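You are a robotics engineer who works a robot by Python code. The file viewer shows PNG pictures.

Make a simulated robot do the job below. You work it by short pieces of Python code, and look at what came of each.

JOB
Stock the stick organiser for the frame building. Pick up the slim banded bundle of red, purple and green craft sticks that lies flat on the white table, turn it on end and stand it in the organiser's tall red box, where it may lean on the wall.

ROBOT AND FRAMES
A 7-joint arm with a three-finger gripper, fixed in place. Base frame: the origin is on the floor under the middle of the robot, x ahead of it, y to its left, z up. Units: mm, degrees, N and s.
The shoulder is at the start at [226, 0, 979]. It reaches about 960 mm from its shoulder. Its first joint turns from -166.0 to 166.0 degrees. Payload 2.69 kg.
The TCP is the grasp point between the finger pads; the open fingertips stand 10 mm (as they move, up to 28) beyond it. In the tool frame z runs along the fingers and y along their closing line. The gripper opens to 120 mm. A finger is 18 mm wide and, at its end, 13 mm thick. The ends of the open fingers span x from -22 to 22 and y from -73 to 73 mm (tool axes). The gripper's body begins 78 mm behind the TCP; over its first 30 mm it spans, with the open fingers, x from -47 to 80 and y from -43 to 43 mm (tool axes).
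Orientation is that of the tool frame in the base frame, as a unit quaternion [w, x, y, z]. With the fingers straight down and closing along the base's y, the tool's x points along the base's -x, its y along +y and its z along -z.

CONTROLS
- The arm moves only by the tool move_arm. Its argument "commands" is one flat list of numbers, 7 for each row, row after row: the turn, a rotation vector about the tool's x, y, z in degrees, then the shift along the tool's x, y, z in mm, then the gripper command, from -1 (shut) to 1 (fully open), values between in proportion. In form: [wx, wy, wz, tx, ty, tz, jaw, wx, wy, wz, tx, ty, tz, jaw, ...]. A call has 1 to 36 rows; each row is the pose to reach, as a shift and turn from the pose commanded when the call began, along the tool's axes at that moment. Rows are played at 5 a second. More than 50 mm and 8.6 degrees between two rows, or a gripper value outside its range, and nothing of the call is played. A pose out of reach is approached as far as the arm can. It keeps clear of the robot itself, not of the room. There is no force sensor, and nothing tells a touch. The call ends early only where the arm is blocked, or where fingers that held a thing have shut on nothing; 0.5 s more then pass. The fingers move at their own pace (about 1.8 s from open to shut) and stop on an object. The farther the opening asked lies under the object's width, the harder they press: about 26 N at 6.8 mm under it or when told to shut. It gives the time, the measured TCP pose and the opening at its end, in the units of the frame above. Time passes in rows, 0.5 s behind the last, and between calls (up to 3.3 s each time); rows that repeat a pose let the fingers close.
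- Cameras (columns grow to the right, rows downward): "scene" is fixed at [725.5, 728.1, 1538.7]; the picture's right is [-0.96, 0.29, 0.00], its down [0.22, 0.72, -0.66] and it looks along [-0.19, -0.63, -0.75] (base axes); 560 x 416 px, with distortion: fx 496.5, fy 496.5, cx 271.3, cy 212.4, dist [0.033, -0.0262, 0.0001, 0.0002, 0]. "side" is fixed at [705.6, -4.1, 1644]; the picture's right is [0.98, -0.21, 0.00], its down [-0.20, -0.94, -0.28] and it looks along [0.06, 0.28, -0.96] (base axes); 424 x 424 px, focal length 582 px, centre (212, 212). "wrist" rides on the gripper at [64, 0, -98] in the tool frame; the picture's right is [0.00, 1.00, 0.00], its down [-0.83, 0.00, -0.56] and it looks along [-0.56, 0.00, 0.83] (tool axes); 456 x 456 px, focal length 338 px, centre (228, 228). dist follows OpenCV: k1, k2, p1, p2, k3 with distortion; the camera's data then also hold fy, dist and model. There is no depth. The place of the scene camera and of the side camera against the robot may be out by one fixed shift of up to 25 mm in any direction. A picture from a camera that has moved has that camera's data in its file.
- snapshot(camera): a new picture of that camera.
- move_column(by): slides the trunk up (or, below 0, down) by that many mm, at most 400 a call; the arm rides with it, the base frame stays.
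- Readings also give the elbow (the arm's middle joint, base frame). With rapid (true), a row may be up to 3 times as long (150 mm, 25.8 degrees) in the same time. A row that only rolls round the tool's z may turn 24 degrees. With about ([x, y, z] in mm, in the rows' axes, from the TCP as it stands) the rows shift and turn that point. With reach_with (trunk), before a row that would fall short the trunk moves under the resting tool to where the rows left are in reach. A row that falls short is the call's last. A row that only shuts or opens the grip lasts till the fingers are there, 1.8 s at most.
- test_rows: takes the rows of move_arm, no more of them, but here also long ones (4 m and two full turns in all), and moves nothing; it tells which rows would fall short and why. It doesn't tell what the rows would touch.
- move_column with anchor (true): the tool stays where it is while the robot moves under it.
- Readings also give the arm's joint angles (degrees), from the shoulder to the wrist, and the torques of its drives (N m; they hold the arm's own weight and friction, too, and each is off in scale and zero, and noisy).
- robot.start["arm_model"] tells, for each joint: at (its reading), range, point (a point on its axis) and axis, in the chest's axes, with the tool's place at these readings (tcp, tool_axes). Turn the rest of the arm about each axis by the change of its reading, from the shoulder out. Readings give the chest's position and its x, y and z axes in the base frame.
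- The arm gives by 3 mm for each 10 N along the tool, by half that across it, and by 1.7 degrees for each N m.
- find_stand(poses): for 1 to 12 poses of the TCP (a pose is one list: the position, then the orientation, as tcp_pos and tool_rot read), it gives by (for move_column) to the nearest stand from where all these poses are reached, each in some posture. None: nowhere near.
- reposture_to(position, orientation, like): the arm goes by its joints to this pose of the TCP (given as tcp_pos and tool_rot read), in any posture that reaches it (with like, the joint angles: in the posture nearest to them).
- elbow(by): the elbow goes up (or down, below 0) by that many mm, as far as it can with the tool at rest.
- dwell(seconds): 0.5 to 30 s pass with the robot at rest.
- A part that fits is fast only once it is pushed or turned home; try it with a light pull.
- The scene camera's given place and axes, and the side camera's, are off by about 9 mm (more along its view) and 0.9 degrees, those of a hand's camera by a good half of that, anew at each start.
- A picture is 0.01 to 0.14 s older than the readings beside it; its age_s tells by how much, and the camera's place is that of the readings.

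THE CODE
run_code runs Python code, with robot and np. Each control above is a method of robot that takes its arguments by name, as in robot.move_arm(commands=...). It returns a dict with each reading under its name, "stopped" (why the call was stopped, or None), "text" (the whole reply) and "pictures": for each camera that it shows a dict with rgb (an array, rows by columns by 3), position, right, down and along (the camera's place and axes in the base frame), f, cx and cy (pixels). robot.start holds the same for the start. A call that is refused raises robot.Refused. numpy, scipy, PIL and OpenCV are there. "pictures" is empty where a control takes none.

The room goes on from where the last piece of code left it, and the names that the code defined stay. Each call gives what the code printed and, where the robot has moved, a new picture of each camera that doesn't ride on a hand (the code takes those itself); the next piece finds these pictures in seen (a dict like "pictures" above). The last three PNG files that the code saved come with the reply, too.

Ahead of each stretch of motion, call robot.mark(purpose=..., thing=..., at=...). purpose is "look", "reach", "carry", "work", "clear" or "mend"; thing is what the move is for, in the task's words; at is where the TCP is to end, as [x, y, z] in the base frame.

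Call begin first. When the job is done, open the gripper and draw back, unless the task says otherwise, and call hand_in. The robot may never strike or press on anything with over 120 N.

Request:
begin()

```text
The code runs in /workdir/runs/start0.
t: 0.0
tcp_pos: [295.4, 400.2, 1024.6]
tool_rot: [0.0, 0.0, 1.0, 0.0]
width: 120.1
joint angles: [-20.7, 113.4, -63.3, 105.0, -59.1, 107.2, -43.9]
joint torques: [1.07, 13.48, 8.37, -3.26, -0.14, 0.05, 0.07]
elbow: [514.9, 142.7, 1136.9]
trunk travel left (down, up): [-556.0, 57.0]
chest position: [126.3, -0.6, 977.3]
chest axes: [[1.0, -0.0002, 0.0], [0.0002, 1.0, 0.0], [0.0, 0.0, 1.0]]
at 0 s; pictures: scene, side
```

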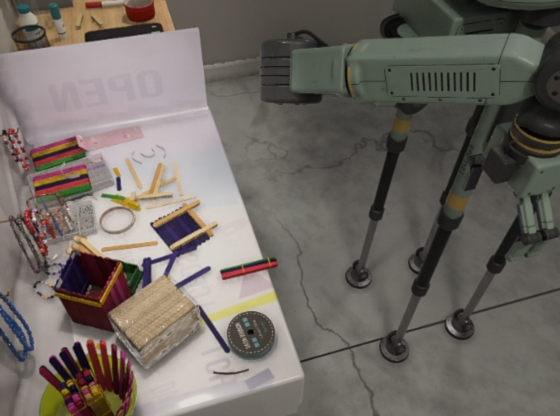

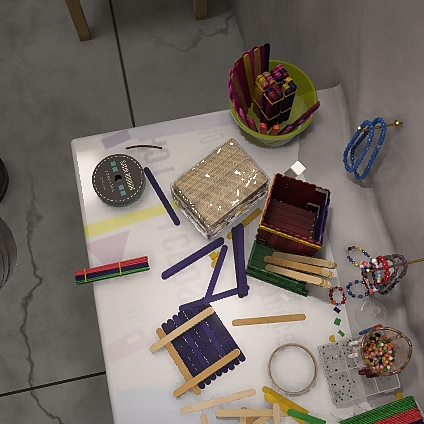

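```python
from PIL import Image
import cv2
print(robot.start.keys())
print(robot.start['arm_model'])
P=robot.start['pictures']
for k,v in P.items():
    print(k,{a:b for a,b in v.items() if a!='rgb'})
def crop(p,box,s,name):
    im=Image.fromarray(p['rgb']).crop(box); im=im.resize((im.width*s,im.height*s),Image.BICUBIC); im.save(name)
crop(P['scene'],(30,200,310,380),4,'a.png')
crop(P['side'],(60,130,360,330),4,'b.png')
w=robot.snapshot(camera='wrist')
print({a:b for a,b in w['pictures']['wrist'].items() if a!='rgb'})
crop(w['pictures']['wrist'],(0,0,456,456),2,'c.png')
```

```text
dict_keys(['stopped', 'text', 't', 'tcp_pos', 'tool_rot', 'width', 'joint angles', 'joint torques', 'elbow', 'trunk travel left (down, up)', 'chest position', 'chest axes', 'pictures', 'arm_model'])
{'at': [-20.67, 113.37, -63.27, 105.01, -59.13, 107.22, -43.9], 'range': [[-164.0, 164.0], [-66.0, 124.0], [-147.0, 147.0], [2.0, 147.0], [-164.0, 164.0], [-115.0, 115.0], [-172.0, 172.0]], 'point': [[100.0, 0.0, 100.0], [100.0, 0.0, 0.0], [192.8, 35.0, 42.8], [392.2, 143.9, 157.4], [337.8, 238.3, 208.8], [169.3, 400.5, 281.2], [169.3, 400.5, 211.2]], 'axis': [[0.0, 0.0, -1.0], [0.353, -0.9356, 0.0], [0.8589, 0.324, 0.3966], [-0.1727, -0.5459, 0.8199], [-0.6882, 0.6624, 0.2961], [-0.6934, -0.7205, 0.0001], [-0.0001, 0.0, -1.0]], 'slides': [False, False, False, False, False, False, False], 'tcp': [169.3, 400.5, 45.8], 'tool_axes': [[-1.0, 0.0, 0.0001], [0.0, 1.0, 0.0], [-0.0001, 0.0, -1.0]]}
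scene {'position': array([ 725.5,  728.1, 1538.7]), 'right': array([-0.9583,  0.2859,  0.    ]), 'down': array([ 0.2152,  0.7213, -0.6584]), 'along': array([-0.1883, -0.6309, -0.7527]), 'f': 496.5, 'cx': 271.3, 'cy': 212.4, 'fy': 496.5, 'dist': array([ 0.033 , -0.0262,  0.0001,  0.0002,  0.    ]), 'model': 'radial', 'age_s': 0.047}
wrist {'position': array([ 231.5,  399.5, 1122.7]), 'right': array([-3.4e-03,  1.0e+00,  4.0e-04]), 'down': array([0.8308, 0.0026, 0.5566]), 'along': array([ 0.5566,  0.0022, -0.8308]), 'f': 338.3, 'cx': 228.0, 'cy': 228.0, 'age_s': 0.041}
side {'position': array([ 705.6,   -4.1, 1644. ]), 'right': array([ 0.9775, -0.2108,  0.    ]), 'down': array([-0.2022, -0.9377, -0.2826]), 'along': array([ 0.0596,  0.2763, -0.9592]), 'f': 582.5, 'cx': 212.0, 'cy': 212.0, 'age_s': 0.069}
{'position': array([ 231.5,  399.5, 1122.7]), 'right': array([-3.4e-03,  1.0e+00,  4.0e-04]), 'down': array([0.8308, 0.0026, 0.5566]), 'along': array([ 0.5566,  0.0022, -0.8308]), 'f': 338.3, 'cx': 228.0, 'cy': 228.0, 'age_s': 0.041}
at 0 s; pictures: a.png, b.png, c.png
```

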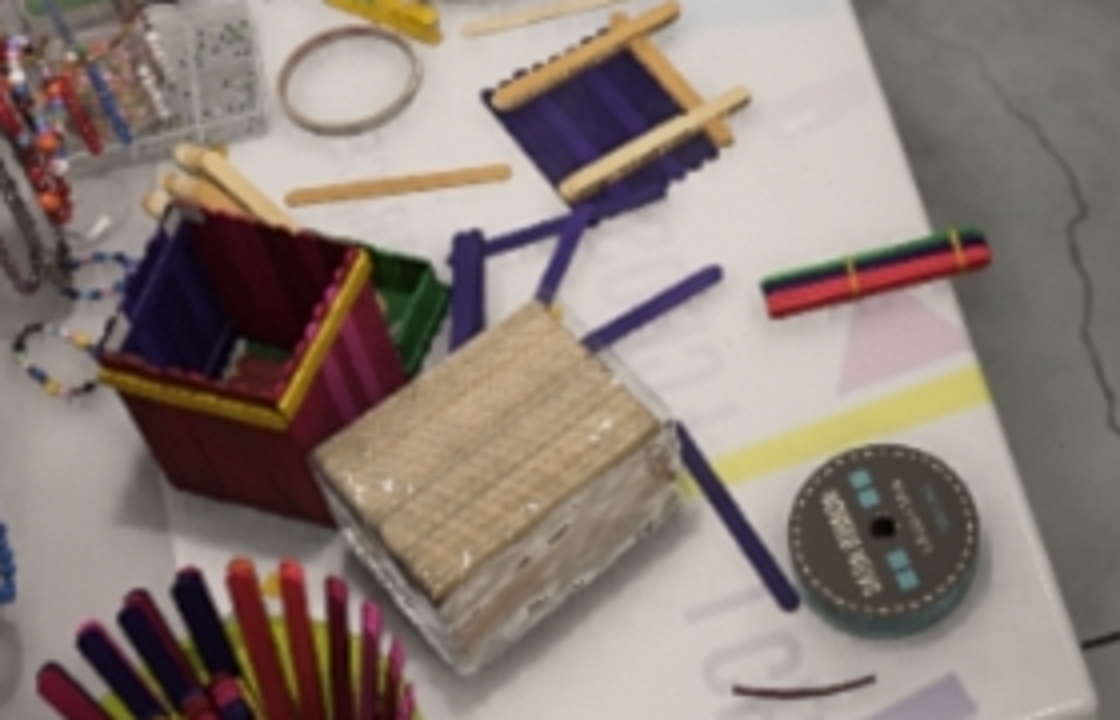

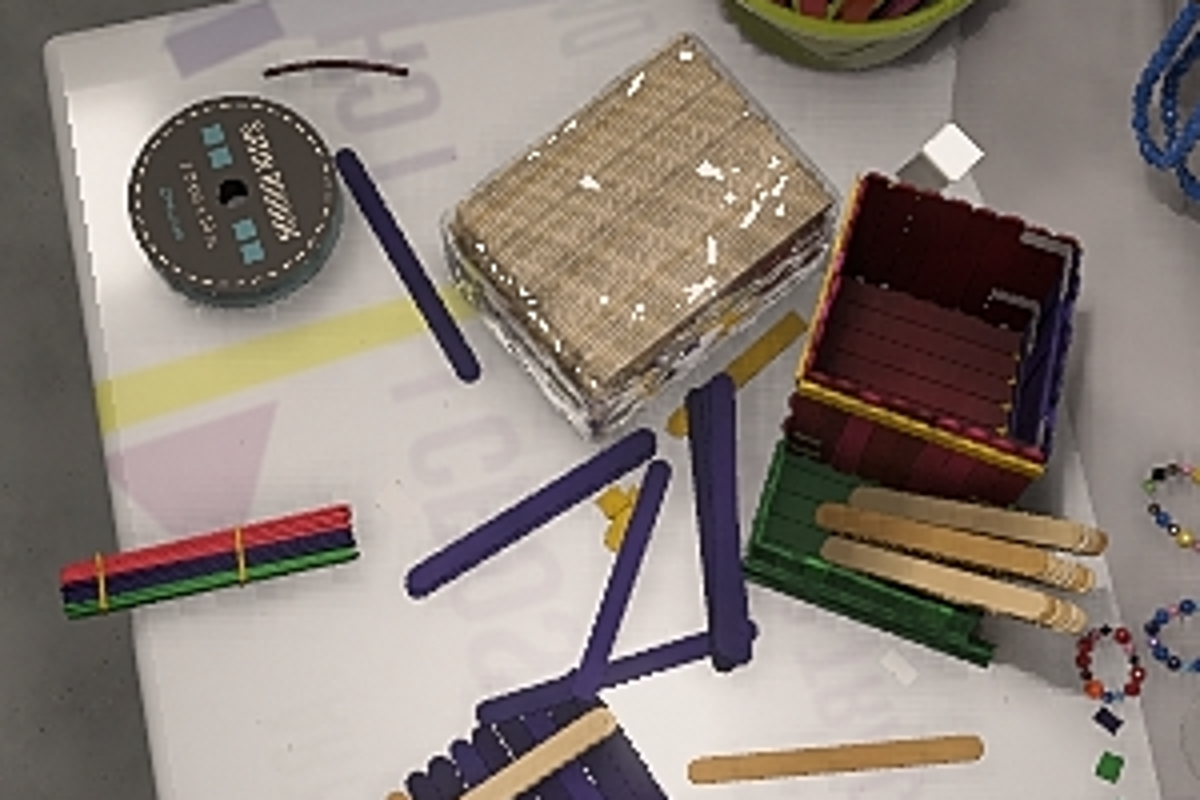

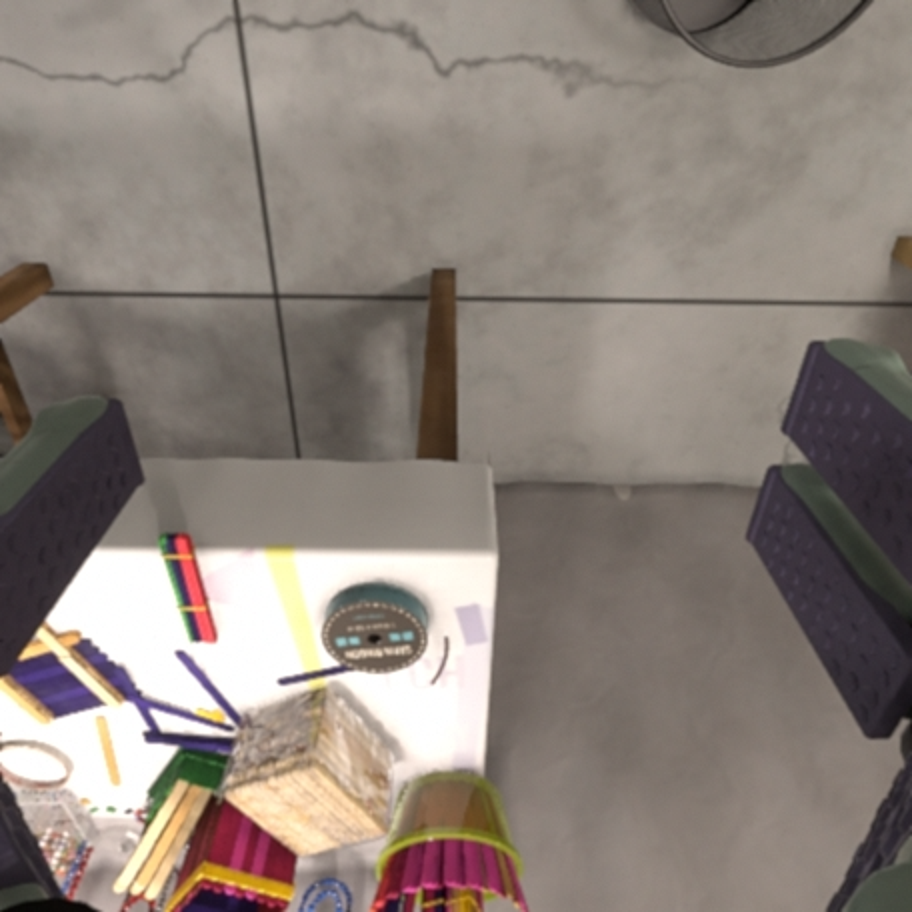

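```python
from PIL import ImageDraw
W0=w['pictures']['wrist']
def crop(p,box,s,name,grid=10,gam=1.0):
    a=p['rgb']
    if gam!=1: a=(255*(a/255.)**gam).astype(np.uint8)
    im=Image.fromarray(a).crop(box); im=im.resize((im.width*s,im.height*s),Image.BICUBIC)
    d=ImageDraw.Draw(im)
    if grid:
        for x in range((box[0]//grid+1)*grid,box[2],grid):
            X=(x-box[0]+.5)*s; d.line([X,0,X,8],fill=(0,255,255)); d.text((X+2,8),str(x),fill=(0,255,255))
        for y in range((box[1]//grid+1)*grid,box[3],grid):
            Y=(y-box[1]+.5)*s; d.line([0,Y,8,Y],fill=(0,255,255)); d.text((10,Y-5),str(y),fill=(0,255,255))
    if name: im.save(name)
    return im
def avg(cam,n=6):
    ps=[robot.snapshot(camera=cam)['pictures'][cam] for i in range(n)]
    p=dict(ps[-1]); p['rgb']=np.mean([q['rgb'] for q in ps],0).astype(np.uint8); return p
S0=P['scene'];D0=P['side']
crop(S0,(200,240,310,390),7,'a.png')
crop(D0,(60,130,180,300),6,'b.png')
crop(W0,(70,255,260,360),6,'c.png')
```

```text
at 0 s; pictures: a.png, b.png, c.png
```

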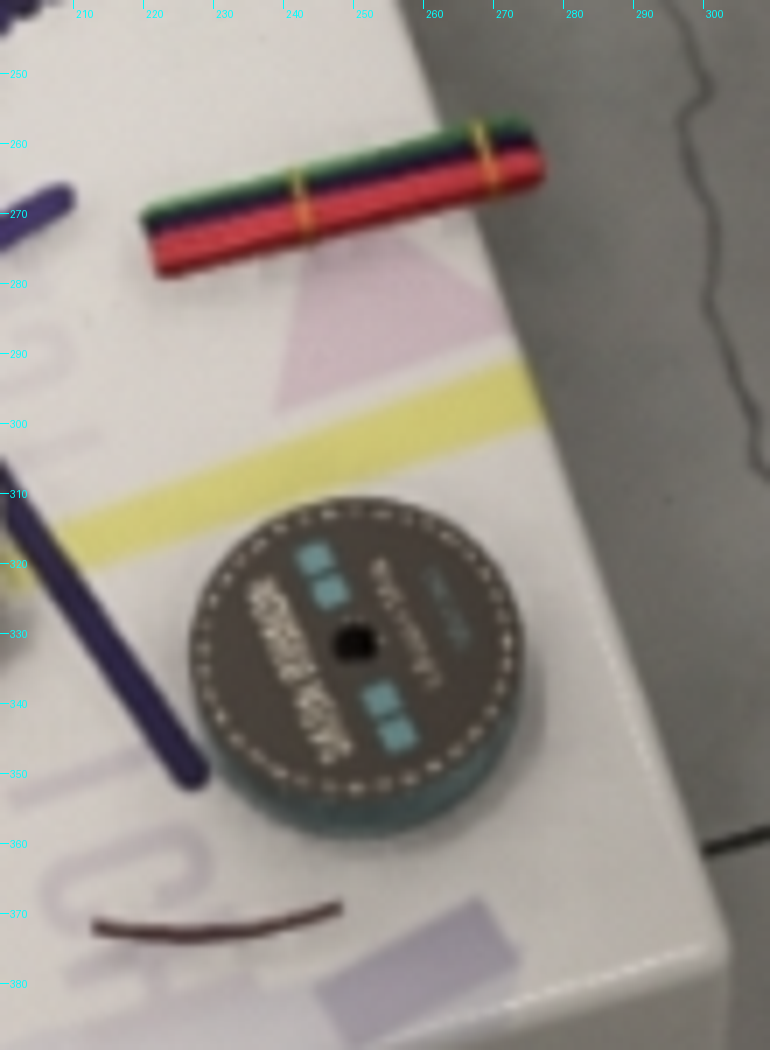

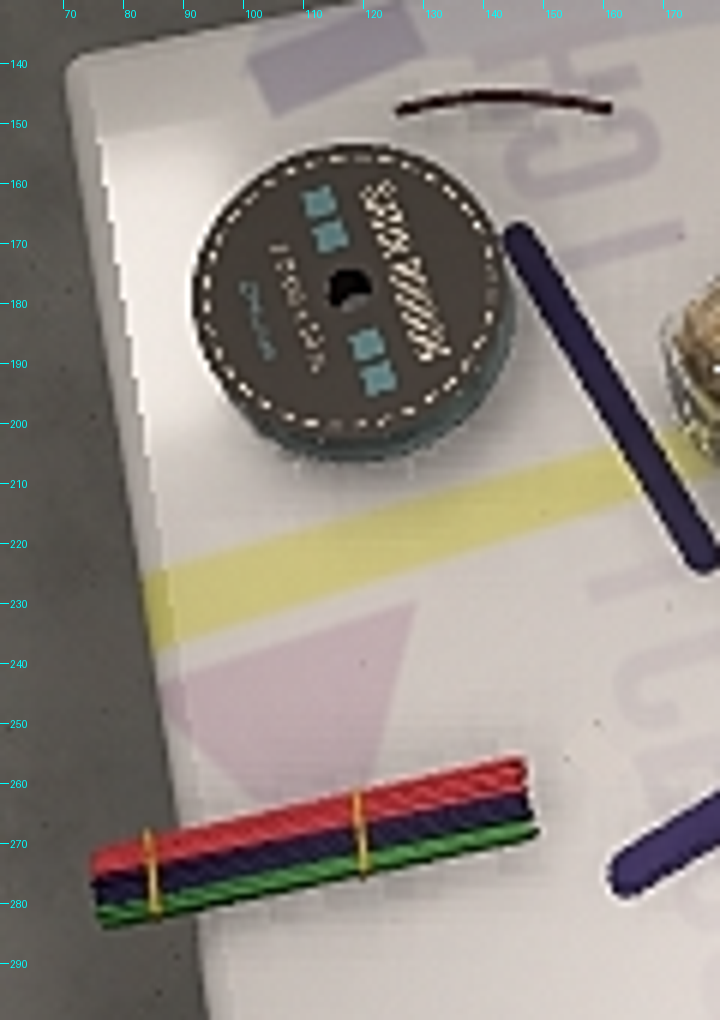

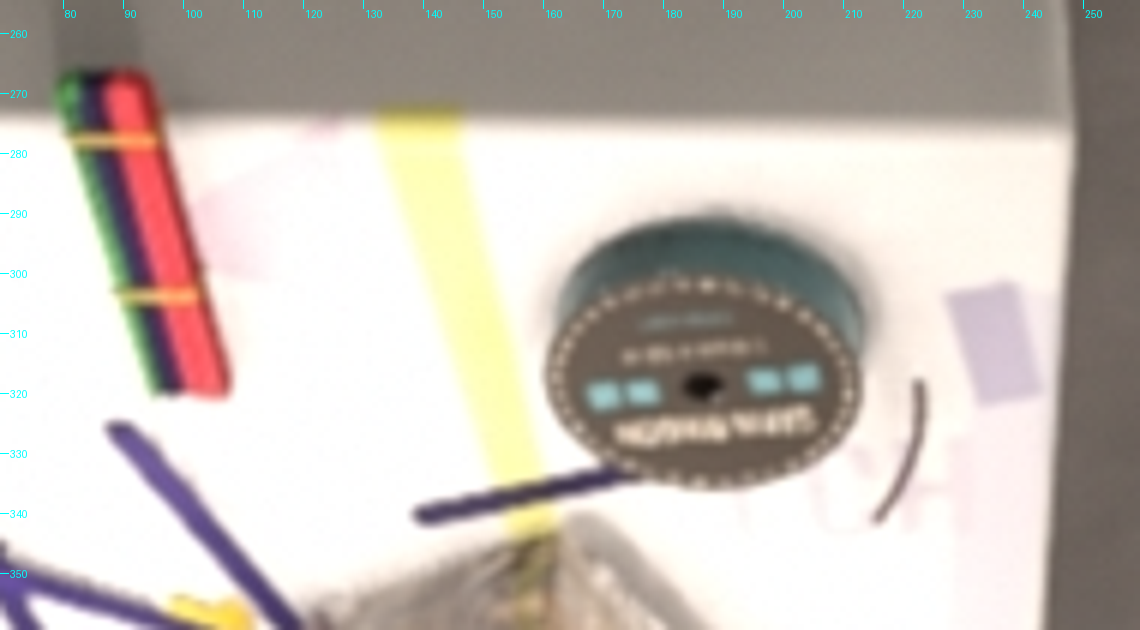

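```python
crop(S0,(45,190,225,345),6,'a.png',gam=.7)
crop(D0,(140,160,345,400),5,'b.png',gam=.7)
crop(W0,(0,300,200,456),6,'c.png')
```

```text
at 0 s; pictures: a.png, b.png, c.png
```

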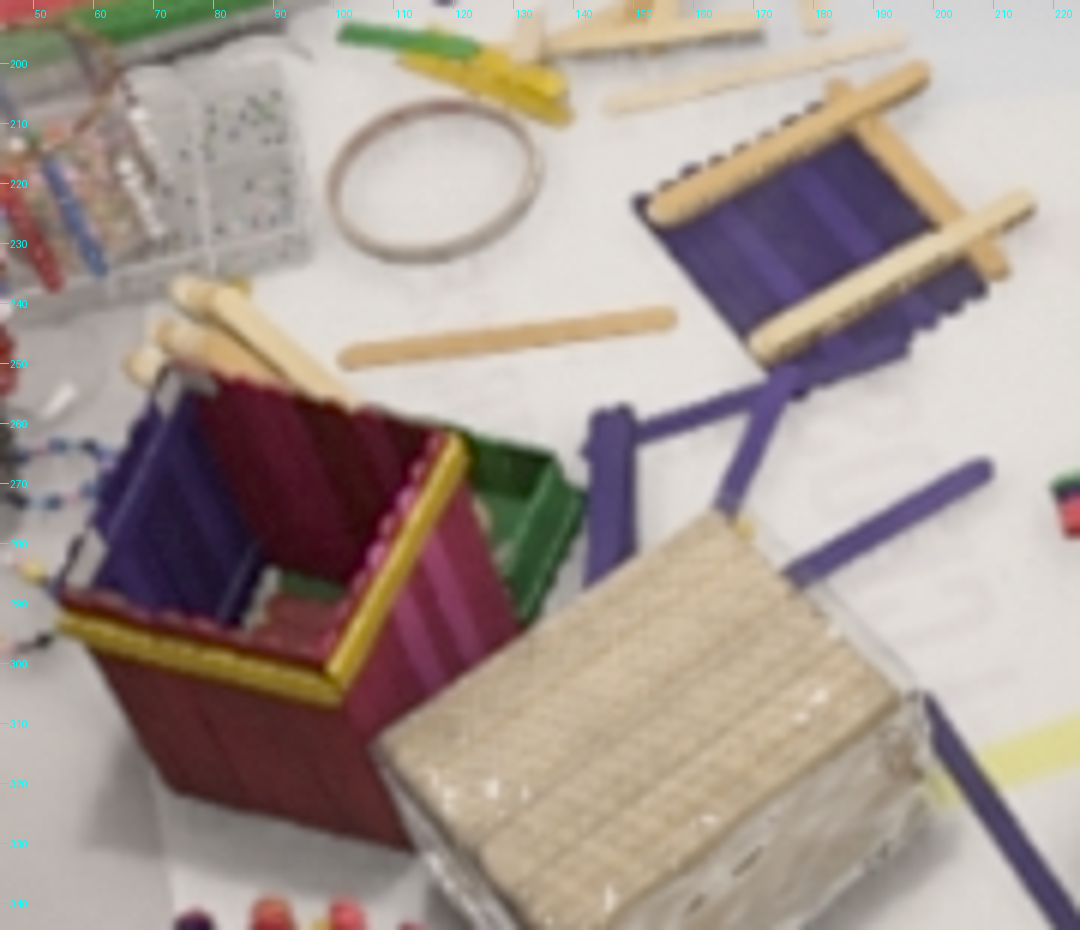

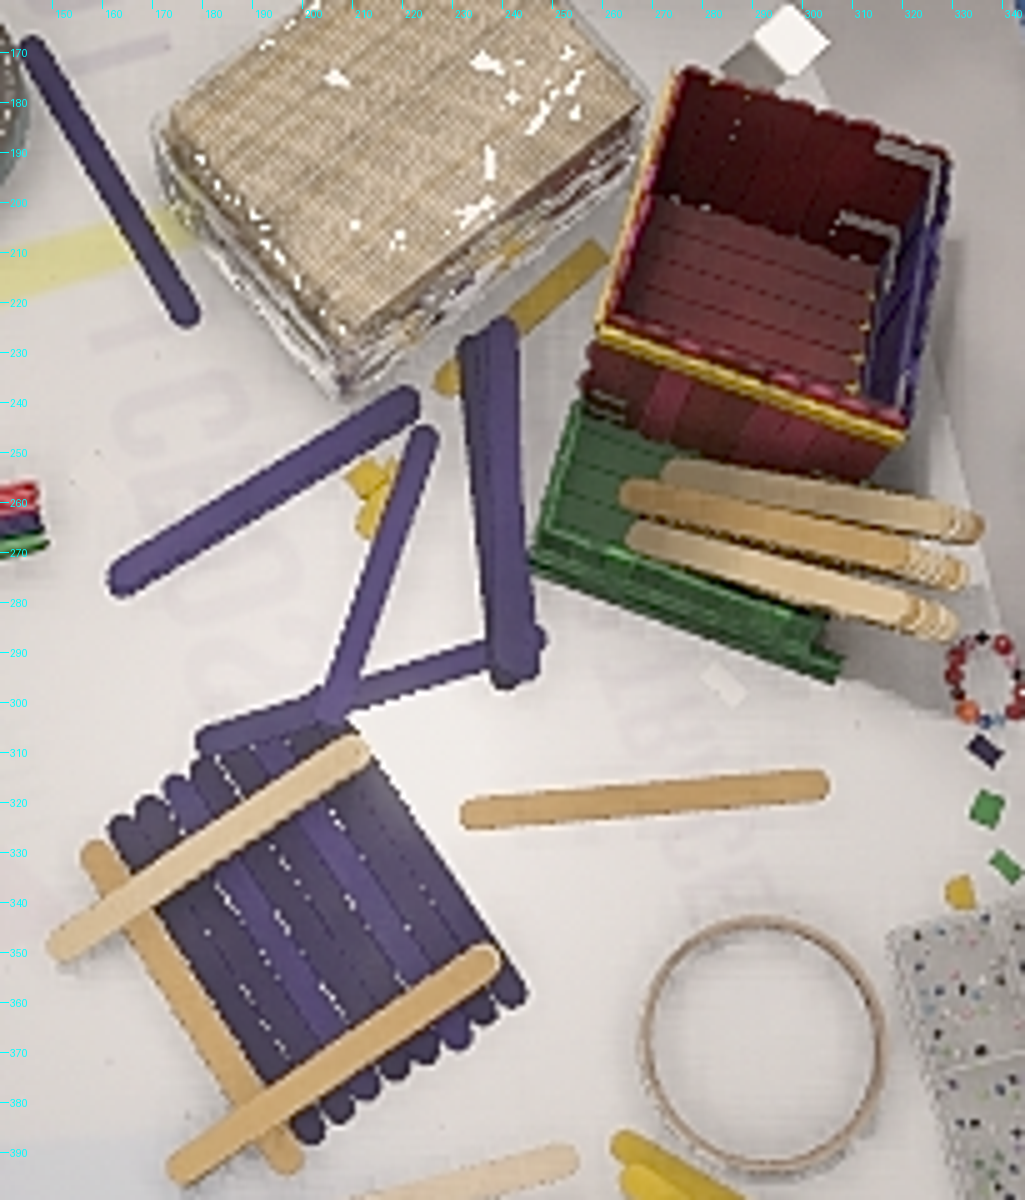

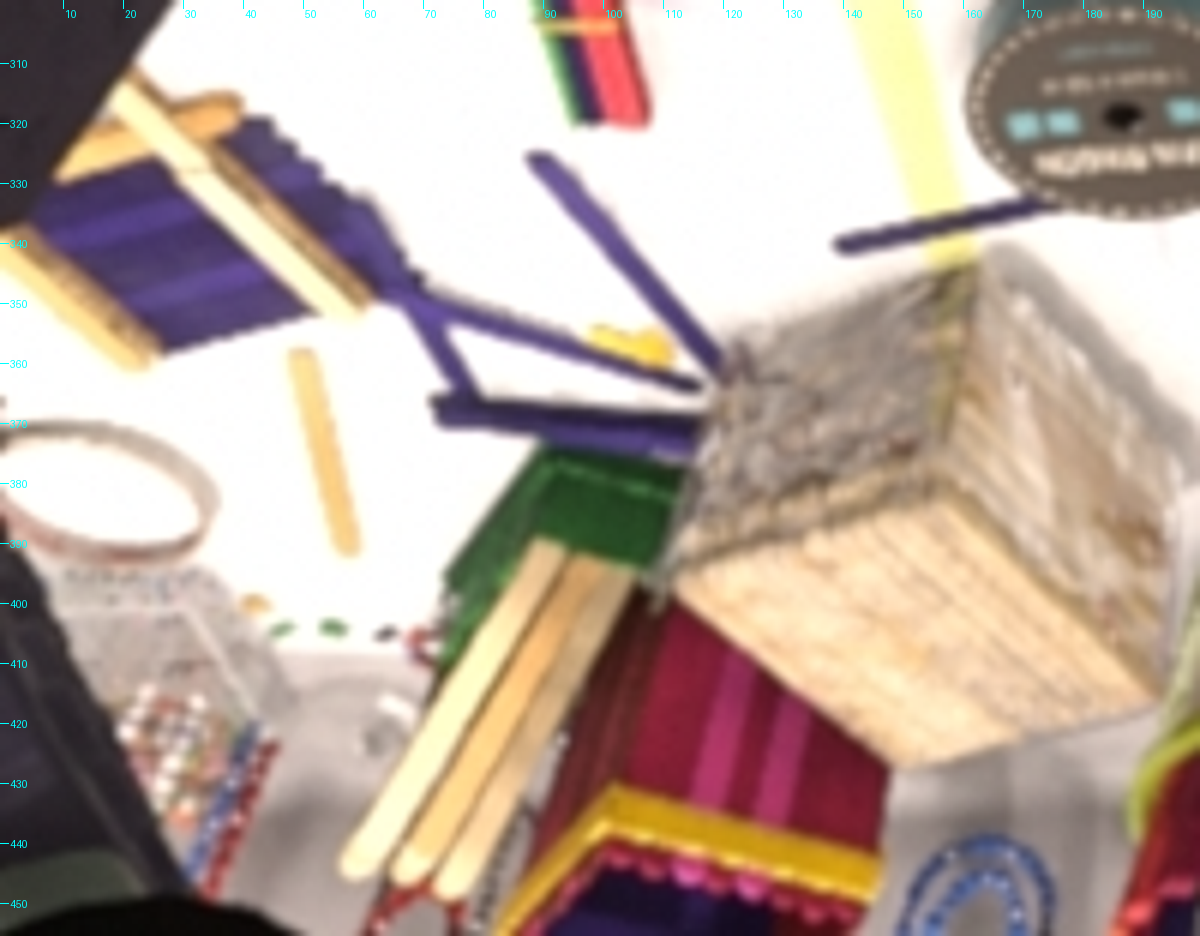

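```python
from scipy.spatial.transform import Rotation as Rot
from scipy.optimize import least_squares
np.set_printoptions(precision=2,suppress=True,linewidth=150)
def camR(p):
    M=np.array([p['right'],p['down'],p['along']]).T
    u,s,vt=np.linalg.svd(M); return u@vt
def proj(p,X,d=np.zeros(6)):
    R0=camR(p); R=R0@Rot.from_rotvec(np.radians(d[3:])).as_matrix()
    c=(np.atleast_2d(X)-p['position']-R0@d[:3])@R
    x=c[:,:2]/c[:,2:]
    if 'dist' in p:
        r2=(x**2).sum(1,keepdims=True); k=p['dist']; x=x*(1+k[0]*r2+k[1]*r2**2)
    return np.squeeze(x*p['f']+[p['cx']-.5,p['cy']-.5])
def ray(p,uv,d=np.zeros(6)):
    R0=camR(p); R=R0@Rot.from_rotvec(np.radians(d[3:])).as_matrix()
    x=(np.array(uv,float)-[p['cx']-.5,p['cy']-.5])/p['f']
    if 'dist' in p:
        x0=x.copy();k=p['dist']
        for i in range(5):
            r2=x@x; x=x0/(1+k[0]*r2+k[1]*r2**2)
    v=R@np.r_[x,1]; return p['position']+R0@d[:3], v/np.linalg.norm(v)
def onz(p,uv,z,d=np.zeros(6)):
    o,v=ray(p,uv,d); return o+v*(z-o[2])/v[2]
cams={'S':S0,'D':D0,'W0':W0}
obs={
'reel':dict(S=(250.1,331.4),D=(117.8,177.7),W0=(186.7,318.8)),
't_wire1':dict(S=(248.2,369.1),D=(125.7,147.8),W0=(222.7,317.8)),
't_wire2':dict(S=(212.8,371.9),D=(161.5,147.5),W0=(215.7,341.5)),
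't_purp':dict(S=(207.9,267.8),D=(164.2,275.2),W0=(89.8,326.7)),
'band1':dict(S=(268.6,259.9),D=(84.6,274.8),W0=(86.2,278.3)),
'band2':dict(S=(242.2,266.5),D=(119.6,268.2),W0=(93.3,304.2)),
't_l1':dict(S=(155.7,242.7),D=(234.3,322.5),W0=(49.8,359)),
't_l2':dict(S=(102.5,249),D=(302.7,316.5),W0=(57.3,390.8)),
'boxA':dict(S=(120.8,262.2),D=(259.7,224.7),W0=(101.2,437.8)),
'boxB':dict(S=(100,302.5),D=(274.5,174.5),W0=(146.2,449)),
'boxC':dict(S=(54.2,289.2),D=(329.5,189.9)),
'boxD':dict(S=(72.8,250.3),D=(321.1,243.5)),
'pack':dict(S=(163.7,274.5),D=(208.5,226.5),W0=(112.5,397)),
'f1':dict(S=(172,247),D=(210.5,309.5),W0=(55.3,351.2)),
'f2':dict(S=(154.8,224.8),D=(236.5,351.5),W0=(22,359.5)),
'f3':dict(S=(214.8,223.7),D=(151.9,348.5)),
'f4':dict(S=(197.5,202),D=(175.9,393.1)),
}
def tri(o,ds=None):
    A=np.zeros((3,3));b=np.zeros(3)
    for k,uv in o.items():
        c,v=ray(cams[k],uv,ds[k[0]] if ds else np.zeros(6)); M=np.eye(3)-np.outer(v,v);A+=M;b+=M@c
    return np.linalg.solve(A,b)
def BA(obs,verbose=True):
    names=list(obs)
    def unpack(x):
        sh=x[18:21]
        ds={'S':x[0:6].copy(),'D':x[6:12].copy(),'W':x[12:18].copy()}
        ds['S'][:3]+=camR(S0).T@sh; ds['D'][:3]+=camR(D0).T@sh
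        return ds,x[21],dict(zip(names,x[22:].reshape(-1,3)))
    def res(x):
        ds,zt,X=unpack(x); r=[x[0:6]/[7,7,9,.55,.55,.55],x[6:12]/[7,7,9,.55,.55,.55],x[12:18]/[2.5,2.5,4,.33,.33,.33],x[18:21]/11]
        for n in names:
            for k,uv in obs[n].items():
                r.append((proj(cams[k],X[n],ds[k[0]])-uv)/(1.2 if n[:3] in('box','pac') else .6))
            if n[:2]=='t_': r.append([(X[n][2]-zt-2)/1.])
        return np.concatenate(r)
    X0=[tri(obs[n]) for n in names]
    s=least_squares(res,np.r_[np.zeros(21),X0[1][2],np.ravel(X0)])
    ds,zt,X=unpack(s.x); sd=np.sqrt(np.diag(np.linalg.inv(s.jac.T@s.jac)))
    if verbose:
        print('cost',s.cost,ds,'table',zt,sd[21])
        for i,n in enumerate(names): print(n,X[n],sd[22+3*i:25+3*i],{k:(proj(cams[k],X[n],ds[k[0]])-uv).round(1).tolist() for k,uv in obs[n].items()})
    return ds,zt,X
ds,zt,X=BA(obs)
print(np.linalg.norm(X['t_l1']-X['t_l2']))
```

```text
cost 10.580371519681593 {'S': array([  2.53,   4.08, -15.62,   0.25,   0.48,   0.18]), 'D': array([ 1.75, -8.52, 13.86, -0.09,  0.34,  0.15]), 'W': array([-0.46, -0.08, -0.17, -0.07,  0.03, -0.14])} table 750.1019851550158 6.882273091434961
reel [636.74 338.59 770.65] [6.2  3.54 6.6 ] {'S': [0.1, 0.0], 'D': [0.1, -0.0], 'W0': [-0.1, 0.0]}
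t_wire1 [656.14 393.88 751.76] [6.44 3.53 6.87] {'S': [-0.1, -0.2], 'D': [-0.1, 0.1], 'W0': [0.2, 0.2]}
t_wire2 [713.6  381.75 752.43] [7.07 3.65 6.88] {'S': [-0.1, -0.1], 'D': [0.1, 0.0], 'W0': [0.1, -0.3]}
t_purp [677.3  174.99 752.44] [6.67 4.59 6.86] {'S': [-0.1, 0.3], 'D': [0.0, -0.0], 'W0': [-0.2, -0.2]}
band1 [560.96 199.22 763.57] [5.44 4.21 6.63] {'S': [0.2, 0.3], 'D': [0.1, -0.1], 'W0': [-0.3, 0.0]}
band2 [613.96 198.01 762.83] [5.98 4.29 6.66] {'S': [0.0, -0.0], 'D': [0.1, -0.1], 'W0': [-0.1, -0.1]}
t_l1 [765.46  83.22 751.86] [7.71 5.57 6.92] {'S': [-0.5, 0.2], 'D': [-0.3, -0.3], 'W0': [-0.5, -0.1]}
t_l2 [867.77  69.2  752.02] [8.96 5.89 6.99] {'S': [0.1, 0.4], 'D': [-0.0, 0.1], 'W0': [-0.2, 0.2]}
boxA [822.78 196.05 857.23] [8.24 4.69 5.98] {'S': [-0.4, 0.7], 'D': [-0.4, -0.0], 'W0': [-0.6, 0.1]}
boxB [861.67 263.98 856.38] [8.68 4.39 6.05] {'S': [-0.1, -0.1], 'D': [0.0, -0.6], 'W0': [-0.6, -0.4]}
boxC [928.77 222.28 863.45] [9.46 4.86 6.39] {'S': [-0.5, 0.0], 'D': [-0.4, 0.1]}
boxD [897.05 150.81 863.78] [9.13 5.23 6.46] {'S': [-0.4, 0.0], 'D': [-0.3, 0.1]}
pack [756.88 217.64 825.39] [7.53 4.44 6.23] {'S': [0.6, -0.3], 'D': [0.7, -0.8], 'W0': [-0.6, -0.5]}
f1 [734.55 107.4  758.74] [7.33 5.27 6.85] {'S': [0.0, -0.6], 'D': [-0.1, 0.7], 'W0': [1.1, 0.3]}
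f2 [758.94  40.37 758.  ] [7.66 5.98 6.93] {'S': [0.1, -0.1], 'D': [-0.0, 0.2], 'W0': [0.3, 0.1]}
f3 [639.11  71.56 755.39] [6.32 5.52 7.24] {'S': [0.3, -0.1], 'D': [0.2, -0.0]}
f4 [661.28   2.7  757.48] [6.6  6.3  7.38] {'S': [0.3, -0.1], 'D': [0.2, -0.0]}
103.27207286786594
at 0 s; pictures: none, as the robot has not moved
```

```python
for n,uv in dict(e1=(75,271),e2=(76.2,284),e3=(146.8,255.8),e4=(149,268.8)).items(): print(n,onz(D0,uv,759,ds['D']))
for uv in [(88.5,265),(91.8,283),(83,226),(94.8,299)]: print('edge D',onz(D0,uv,746,ds['D']))
for uv in [(262,256),(267.3,270),(277.3,299),(300,362)]: print('edge S',onz(S0,uv,746,ds['S']))
for uv in [(110,273.5),(160,274),(230,275.5)]: print('edge W',onz(W0,uv,749,ds['W']))
AM=robot.start['arm_model']; q0=np.array(AM['at']); rng=np.array(AM['range'])
chest=np.array(robot.start['chest position'])
def fk(q,ch=chest):
    R=np.eye(3);t=np.zeros(3);pts=[]
    for i in range(7):
        a=np.array(AM['axis'][i]);a/=np.linalg.norm(a);p=np.array(AM['point'][i])
        pts.append(R@p+t+ch)
        Ri=Rot.from_rotvec(a*np.radians(q[i]-q0[i])).as_matrix()
        t=t+R@(p-Ri@p);R=R@Ri
    return R@np.array(AM['tcp'])+t+ch,R@np.array(AM['tool_axes']).T,np.array(pts)
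def ik(p,R,qi,ch=chest,w=.02):
    def f(q):
        a,b,_=fk(q,ch); return np.r_[a-p,np.degrees(Rot.from_matrix(b@R.T).as_rotvec())*4,(q-qi)*w]
    s=least_squares(f,np.clip(qi,rng[:,0]+.1,rng[:,1]-.1),bounds=(rng[:,0],rng[:,1]))
    return s.x,np.linalg.norm(s.fun[:6])
def Q(R): 
    q=Rot.from_matrix(R).as_quat(); return [q[3],q[0],q[1],q[2]]
def RM(q): return Rot.from_quat([q[1],q[2],q[3],q[0]]).as_matrix()
Ra=np.array([[0,1,0],[0,0,1],[1,0,0]],float).T
Rb=np.array([[0,-1,0],[0,0,-1],[1,0,0]],float).T
pg=np.array([535,199,757.])
rs=np.random.RandomState(0)
for nm,R in (('a',Ra),('b',Rb)):
    print(nm,robot.find_stand(poses=[list(pg)+Q(R),list(pg-[40,0,0])+Q(R)])['text'])
    for dz in (0,55):
        q,e=ik(pg,R,q0,chest+[0,0,dz]); print(dz,q,e,fk(q,chest+[0,0,dz])[2][3])
        q,e=ik(pg-[40,0,0],R,q0,chest+[0,0,dz]); print(dz,q,e,fk(q,chest+[0,0,dz])[2][3])
    for i in range(8):
        q,e=ik(pg,R,rs.uniform(rng[:,0],rng[:,1]),chest+[0,0,55]); print('  r',q,round(e,1),fk(q,chest+[0,0,55])[2][3])
```

```text
e1 [546.67 208.93 759.  ]
e2 [545.45 188.91 759.  ]
e3 [657.32 208.77 759.  ]
e4 [656.87 188.26 759.  ]
edge D [565.99 216.76 746.  ]
edge D [566.54 188.03 746.  ]
edge D [567.32 280.22 746.  ]
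edge D [567.11 162.88 746.  ]
edge S [567.23 173.32 746.  ]
edge S [566.86 208.72 746.  ]
edge S [567.89 276.62 746.  ]
edge S [568.23 405.25 746.  ]
edge W [564.64 228.59 749.  ]
edge W [565.16 301.76 749.  ]
edge W [567.46 404.45 749.  ]
a by: None
0 [ -31.42  118.06 -147.    144.08 -122.56  115.     90.51] 48.33703339783423 [ 499.27  188.74 1120.5 ]
0 [ -41.83  117.6  -147.    145.39 -109.94  115.     99.18] 49.15975363815824 [ 461.4   235.73 1117.8 ]
55 [ -29.26  109.61 -147.    138.13 -126.6   115.     88.61] 65.38498482816323 [ 521.42  186.86 1125.2 ]
55 [ -39.84  109.44 -147.    139.36 -113.43  115.     97.99] 67.10387930146995 [ 482.19  238.04 1124.14]
  r [ 15.58 -56.74 -41.52 133.7   38.66  13.8   18.06] 0.0 [-43.47  98.84 812.77]
  r [  55.18   39.11 -147.    133.73  -71.43 -101.21  170.96] 0.0 [ 358.69 -157.15  734.25]
  r [-63.99 -29.27  -3.92 133.71  94.1   67.69 -15.68] 0.0 [ 160.5  -130.19  701.03]
  r [164.    38.34 147.   133.64 -98.67 -40.86 165.23] 2.1 [ 28.75 -37.28 731.47]
  r [  12.26  -54.34  -41.18  133.73 -130.05  -16.32 -172.  ] 0.0 [-39.49  80.88 800.84]
  r [-38.64 -32.06 -20.14 133.73 -91.3  -54.53 163.9 ] 0.1 [ 91.44 -92.99 709.59]
  r [  20.08  -60.15  -41.67  133.73 -164.    -11.38 -140.98] 0.0 [-46.64 124.05 830.24]
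  r [  12.25  -54.33  -41.18  133.72 -130.05  -16.34 -172.  ] 0.0 [-39.48  80.81 800.79]
b by: None
0 [ -31.42  118.06 -147.    144.08 -122.55  115.    -89.48] 48.34565179331704 [ 499.27  188.73 1120.51]
0 [ -41.83  117.6  -147.    145.4  -109.93  115.    -80.81] 49.1677242483653 [ 461.4   235.74 1117.8 ]
55 [ -29.26  109.61 -147.    138.14 -126.6   115.    -91.38] 65.39483836808758 [ 521.41  186.86 1125.21]
55 [ -39.84  109.44 -147.    139.36 -113.42  115.    -82.  ] 67.11307118100115 [ 482.18  238.05 1124.15]
  r [  13.36  -55.13  -41.3   133.73 -133.35  -15.44   10.9 ] 0.0 [-40.97  86.75 804.7 ]
  r [-149.82  -66.     76.63  147.   -164.    115.   -172.  ] 174.6 [ 525.09 -134.57  878.54]
  r [164.    38.36 147.   133.64  81.32  40.83 165.24] 2.0 [ 28.64 -37.31 731.55]
  r [-75.58 -29.27   3.82 133.72 -83.63 -73.3  -15.14] 0.0 [ 192.5  -141.98  701.04]
  r [  25.34  -64.28  -41.46  133.7   -17.82   11.51 -109.21] 0.0 [-46.5  154.34 852.2 ]
  r [ 27.5  -66.   -41.25 133.7  -30.15  12.57 -97.75] 0.0 [-45.17 166.83 861.61]
  r [ 164.     39.47  147.    127.5    62.55   42.75 -172.  ] 38.6 [ 23.08 -38.91 735.48]
  r [ 27.49 -66.   -41.26 133.73 149.82 -12.54  82.28] 0.0 [-45.17 166.83 861.62]
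at 0 s; pictures: scene, side
```

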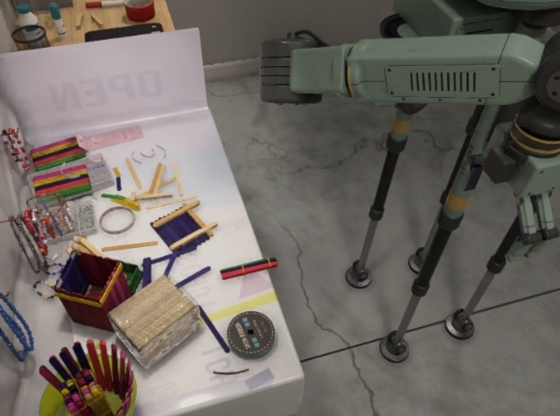

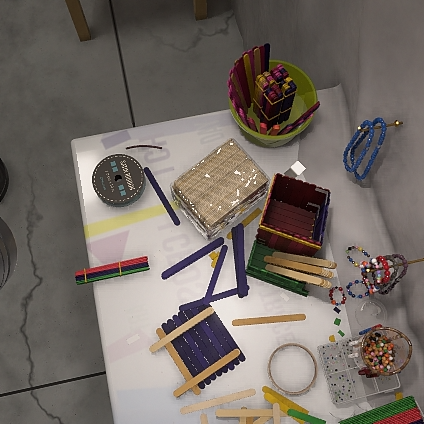

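```python
def Rz(a): return Rot.from_euler('z',a,degrees=True).as_matrix()
def Ry(a): return Rot.from_euler('y',a,degrees=True).as_matrix()
def Rx(a): return Rot.from_euler('x',a,degrees=True).as_matrix()
tip=np.array([560,199,757.])
for yaw in (0,15,25,35,45,60,75,90):
  for pit in (0,10,20,35):
    R=Rz(-yaw)@Ry(pit)@Ra; p=tip-28*R[:,2]
    R2=Rz(-yaw)@Ry(pit)@Rb
    out=[]
    for dz in (0,-100,-200,-300):
        q,e=ik(p,R,q0,chest+[0,0,dz]); out.append(round(e))
    q,e=ik(p,R,q0,chest)
    print(yaw,pit,robot.find_stand(poses=[list(p)+Q(R)])['text'],robot.find_stand(poses=[list(p)+Q(R2)])['text'],out,q)
```

```text
0 0 by: -400.0 by: -400.0 [49, 56, 82, 59] [ -32.18  118.09 -147.    144.21 -121.58  115.     91.16]
0 10 by: -400.0 by: -400.0 [13, 47, 56, 31] [ -29.41  117.31 -147.    146.93 -126.28  115.     90.7 ]
0 20 by: -300.0 by: -300.0 [14, 38, 32, 4] [ -17.34  114.61 -136.27  147.   -130.4   115.     79.48]
0 35 by: -300.0 by: -300.0 [23, 27, 4, 0] [   8.2   100.79 -110.02  147.   -133.51  115.     49.21]
15 0 by: -100.0 by: 0.0 [32, 41, 93, 84] [ -37.12  115.73 -147.    134.49 -105.83  115.     94.38]
15 10 by: 0.0 by: 0.0 [0, 41, 65, 65] [ -33.51  115.44 -144.84  137.03 -109.42  115.     93.53]
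15 20 by: 0.0 by: 0.0 [0, 14, 38, 49] [ -18.74  114.7  -131.06  140.66 -114.71  115.     83.42]
15 35 by: 0.0 by: 0.0 [0, 0, 0, 26] [   2.05  106.41 -110.88  143.46 -119.32  115.     65.02]
25 0 by: 0.0 by: 0.0 [24, 34, 113, 112] [ -38.5   114.48 -147.    127.51  -97.54  115.     94.  ]
25 10 by: 0.0 by: 0.0 [0, 39, 86, 96] [ -33.21  114.71 -142.18  129.96 -100.56  115.     92.1 ]
25 20 by: 0.0 by: 0.0 [0, 20, 59, 78] [ -20.49  114.2  -129.64  133.61 -104.94  115.     85.12]
25 35 by: 0.0 by: 0.0 [0, 0, 20, 51] [  -2.22  108.04 -111.44  137.06 -109.45  115.     71.95]
35 0 by: 0.0 by: 0.0 [20, 31, 133, 143] [ -38.99  113.56 -147.    120.39  -90.08  115.     92.49]
35 10 by: 0.0 by: 0.0 [0, 36, 106, 125] [ -33.36  114.08 -141.17  122.53  -92.51  115.     90.79]
35 20 by: 0.0 by: 0.0 [0, 24, 78, 105] [ -21.89  113.73 -129.27  126.29  -96.46  115.     86.26]
35 35 by: 0.0 by: 0.0 [0, 0, 38, 75] [  -5.23  108.84 -112.18  130.41 -101.08  115.     77.13]
45 0 by: 0.0 by: 0.0 [21, 30, 126, 172] [ -38.73  112.91 -147.    113.45  -83.25  115.     90.58]
45 10 by: 0.0 by: 0.0 [0, 32, 120, 152] [ -33.85  113.52 -141.52  114.9   -84.93  115.     89.48]
45 20 by: 0.0 by: 0.0 [0, 25, 94, 130] [ -23.07  113.33 -129.81  118.83  -88.77  115.     87.06]
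45 35 by: 0.0 by: 0.0 [0, 0, 52, 96] [  -7.4   109.22 -113.15  123.69  -93.7   115.     81.3 ]
60 0 by: 0.0 by: 0.0 [30, 38, 125, 212] [ -37.21  112.14 -147.    104.03  -73.95  115.     88.31]
60 10 by: 0.0 by: 0.0 [0, 27, 124, 187] [ -35.13  112.77 -144.34  103.31  -73.82  115.     87.32]
60 20 by: 0.0 by: 0.0 [0, 26, 108, 162] [ -24.65  112.82 -132.11  107.63  -77.98  115.     87.82]
60 35 by: 0.0 by: 0.0 [0, 0, 69, 122] [ -10.65  111.47 -116.93  113.68  -82.36  112.68   86.22]
75 0 by: 0.0 by: 0.0 [45, 54, 129, 218] [ -34.65  111.38 -147.     96.05  -65.26  115.     87.79]
75 10 by: 0.0 by: 0.0 [8, 28, 122, 209] [ -34.75  112.13 -147.     93.5   -63.67  115.     85.97]
75 20 by: 0.0 by: 0.0 [0, 25, 114, 181] [ -26.13  112.41 -136.14   96.73  -67.28  115.     88.2 ]
75 35 by: 0.0 by: 0.0 [0, 4, 78, 139] [ -13.55  113.85 -122.49  104.1   -71.07  109.9    89.48]
90 0 by: -100.0 by: -100.0 [301, 0, 0, 0] [  -4.23   89.13 -110.31  107.13  -37.97  115.   -172.  ]
90 10 by: -100.0 by: -100.0 [298, 0, 0, 0] [  -5.42   91.06 -107.13  112.75  -46.47  115.   -172.  ]
90 20 by: 0.0 by: 0.0 [292, 296, 0, 0] [  -6.24   92.79 -104.5   118.78  -54.34  115.   -172.  ]
90 35 by: 0.0 by: 0.0 [283, 290, 297, 0] [  -6.71   94.99 -101.4   128.14  -65.3   115.   -172.  ]
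at 0 s; pictures: scene, side
```

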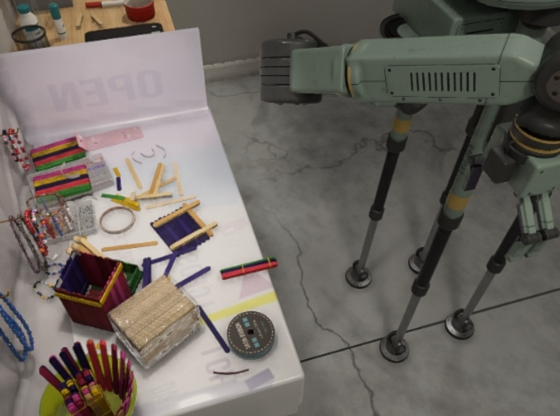

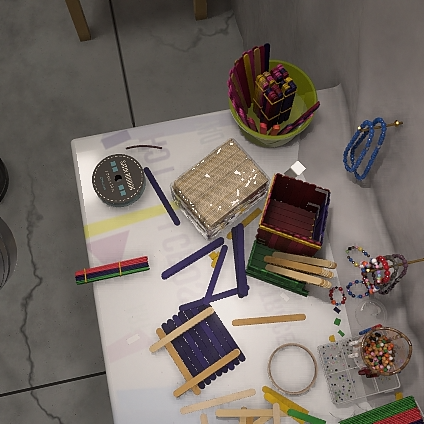

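```python
def family(p,R,ch,n=40):
    sols=[]
    for i in range(n):
        q,e=ik(p,R,rs.uniform(rng[:,0],rng[:,1]),ch)
        if e<.5: sols.append(q)
    return sorted(sols,key=lambda q:q[2])
for yaw in (20,30):
    R=Rz(-yaw)@Ra; p=tip-28*R[:,2]
    print('yaw',yaw)
    for q in family(p,R,chest,30): print(q.round(0),fk(q)[2][3].round(0))
def rows_to(p0,R0,poses,jaws):
    out=[]
    for (p,R),j in zip(poses,jaws):
        out+=list(np.degrees(Rot.from_matrix(R0.T@R).as_rotvec()))+list(R0.T@(np.array(p)-p0))+[j]
    return [float(v) for v in out]
p0=np.array(robot.start['tcp_pos']);R0=RM(robot.start['tool_rot'])
for Rr in (Ra,Rb):
  for yaw in (20,30,40):
    R=Rz(-yaw)@Rr; p=tip-28*R[:,2]
    print(yaw,robot.test_rows(commands=rows_to(p0,R0,[(p-50*R[:,2],R),(p,R)],[0,0]))['text'])
```

```text
yaw 20
[  37.   23. -123.  129.   99.  115.  -27.] [345. -51. 639.]
[  9. -34. -63. 129.  70.  59. -22.] [ 45.  61. 670.]
[ 27. -59. -62. 129.  42.  36.  -1.] [-26. 162. 775.]
[  32.  -66.  -60.  129. -152.  -31. -169.] [-32. 194. 815.]
[  32.  -66.  -60.  129. -152.  -31. -169.] [-32. 194. 815.]
[ -0. -26. -59. 129.  76.  69. -25.] [ 88.  29. 645.]
[-17. -17. -48. 129. -99. -79. 153.] [138.   0. 626.]
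[-18. -17. -47. 129. -98. -79. 153.] [142.  -1. 626.]
[-29. -14. -39. 129.  84.  83. -28.] [162. -10. 621.]
[-72. -11.  -1. 129.  88.  93. -28.] [216. -30. 617.]
[-75. -11.   1. 129.  88.  93. -28.] [219. -31. 617.]
[-76. -11.   2. 129. -91. -93. 152.] [220. -31. 617.]
[-86. -11.  11. 129. -91. -95. 152.] [231. -34. 617.]
[-106.  -12.   29.  129.   91.  100.  -28.] [255. -40. 619.]
[-120.  -15.   41.  129.  -87. -104.  152.] [279. -45. 622.]
[-128.  -17.   47.  129.  -85. -106.  152.] [295. -47. 625.]
[-162.   45.  116.  129.   60.   48.  -15.] [  4. 106. 713.]
[156.  15. 137. 129. -97. -82. 152.] [154.  -7. 623.]
[144.  13. 147. 129.  85.  85. -28.] [173. -15. 620.]
[-111.  108.  147.  129.  114.  -54.  -88.] [ 119.  335. 1059.]
[-111.  108.  147.  129.  114.  -54.  -88.] [ 119.  335. 1059.]
[144.  13. 147. 129. -95. -85. 152.] [173. -15. 620.]
yaw 30
[  73.    4. -147.  122.  -95. -103.  151.] [243.   9. 616.]
[  53.    5. -128.  122.  -94. -105.  150.] [256.   6. 617.]
[  11.  -16.  -74.  122. -105.  -85.  154.] [143.  50. 629.]
[ 26. -40. -73. 122.  58.  62. -16.] [ 39. 127. 695.]
[ 32. -55. -69. 122.  43.  50.  -4.] [  3. 181. 758.]
[  37.  -65.  -65.  122. -152.  -44. -172.] [ -8. 219. 811.]
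[ 38. -66. -65. 122.  27.  43.  10.] [ -8. 223. 817.]
[  38.  -66.  -65.  122. -153.  -43. -170.] [ -8. 223. 817.]
[-22.  -5. -48. 122. -98. -97. 151.] [209.  21. 617.]
[-65.  -3.  -7. 122.  84. 100. -29.] [228.  14. 616.]
[ -79.   -3.    6.  122.  -96. -101.  151.] [233.  13. 616.]
[-96.  -4.  23. 122.  85. 102. -29.] [239.  11. 616.]
[-144.   -9.   67.  122.   89.  110.  -30.] [281.  -0. 620.]
[-157.   34.  106.  122.   63.   68.  -20.] [ 62. 105. 673.]
[-154.   41.  107.  122.   58.   62.  -16.] [ 37. 130. 698.]
[-145.   60.  113.  122.   36.   47.    1.] [ -4. 200. 784.]
[-140.   69.  116.  122. -159.  -42. -166.] [ -8. 235. 835.]
[-139.   72.  118.  122. -164.  -41. -161.] [ -7. 245. 850.]
[164.   6. 126. 122.  81.  96. -29.] [204.  23. 617.]
[-107.  109.  147.  122.  125.  -59. -100.] [ 145.  340. 1066.]
[-107.  109.  147.  122.  125.  -59. -100.] [ 145.  340. 1066.]
[-107.  109.  147.  122.  125.  -59. -100.] [ 145.  340. 1066.]
20 would fall short: row 1, 2 (row 1: joint 3, 6 at its end (1 is at the shoulder); short by 30.0 mm and 10.0 degrees; another posture of the arm reaches the last pose; with reach_with the robot looks for a place from which the rows are in reach)
30 would fall short: row 1, 2 (row 1: joint 3, 6 at its end (1 is at the shoulder); short by 23.0 mm and 9.0 degrees; another posture of the arm reaches the last pose; with reach_with the robot looks for a place from which the rows are in reach)
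40 would fall short: row 1, 2 (row 1: joint 2, 6 at its end (1 is at the shoulder); short by 136.0 mm and 54.0 degrees; another posture of the arm reaches the last pose; with reach_with the robot looks for a place from which the rows are in reach)
20 would fall short: row 1, 2 (row 1: joint 3, 6 at its end (1 is at the shoulder); short by 20.0 mm and 6.0 degrees; another posture of the arm reaches the last pose; with reach_with the robot looks for a place from which the rows are in reach)
30 would fall short: row 1, 2 (row 1: joint 3, 6 at its end (1 is at the shoulder); short by 18.0 mm and 5.0 degrees; another posture of the arm reaches the last pose; with reach_with the robot looks for a place from which the rows are in reach)
40 would fall short: row 1, 2 (row 1: joint 3, 6 at its end (1 is at the shoulder); short by 21.0 mm and 6.0 degrees; another posture of the arm reaches the last pose; with reach_with the robot looks for a place from which the rows are in reach)
at 0 s; pictures: scene, side
```

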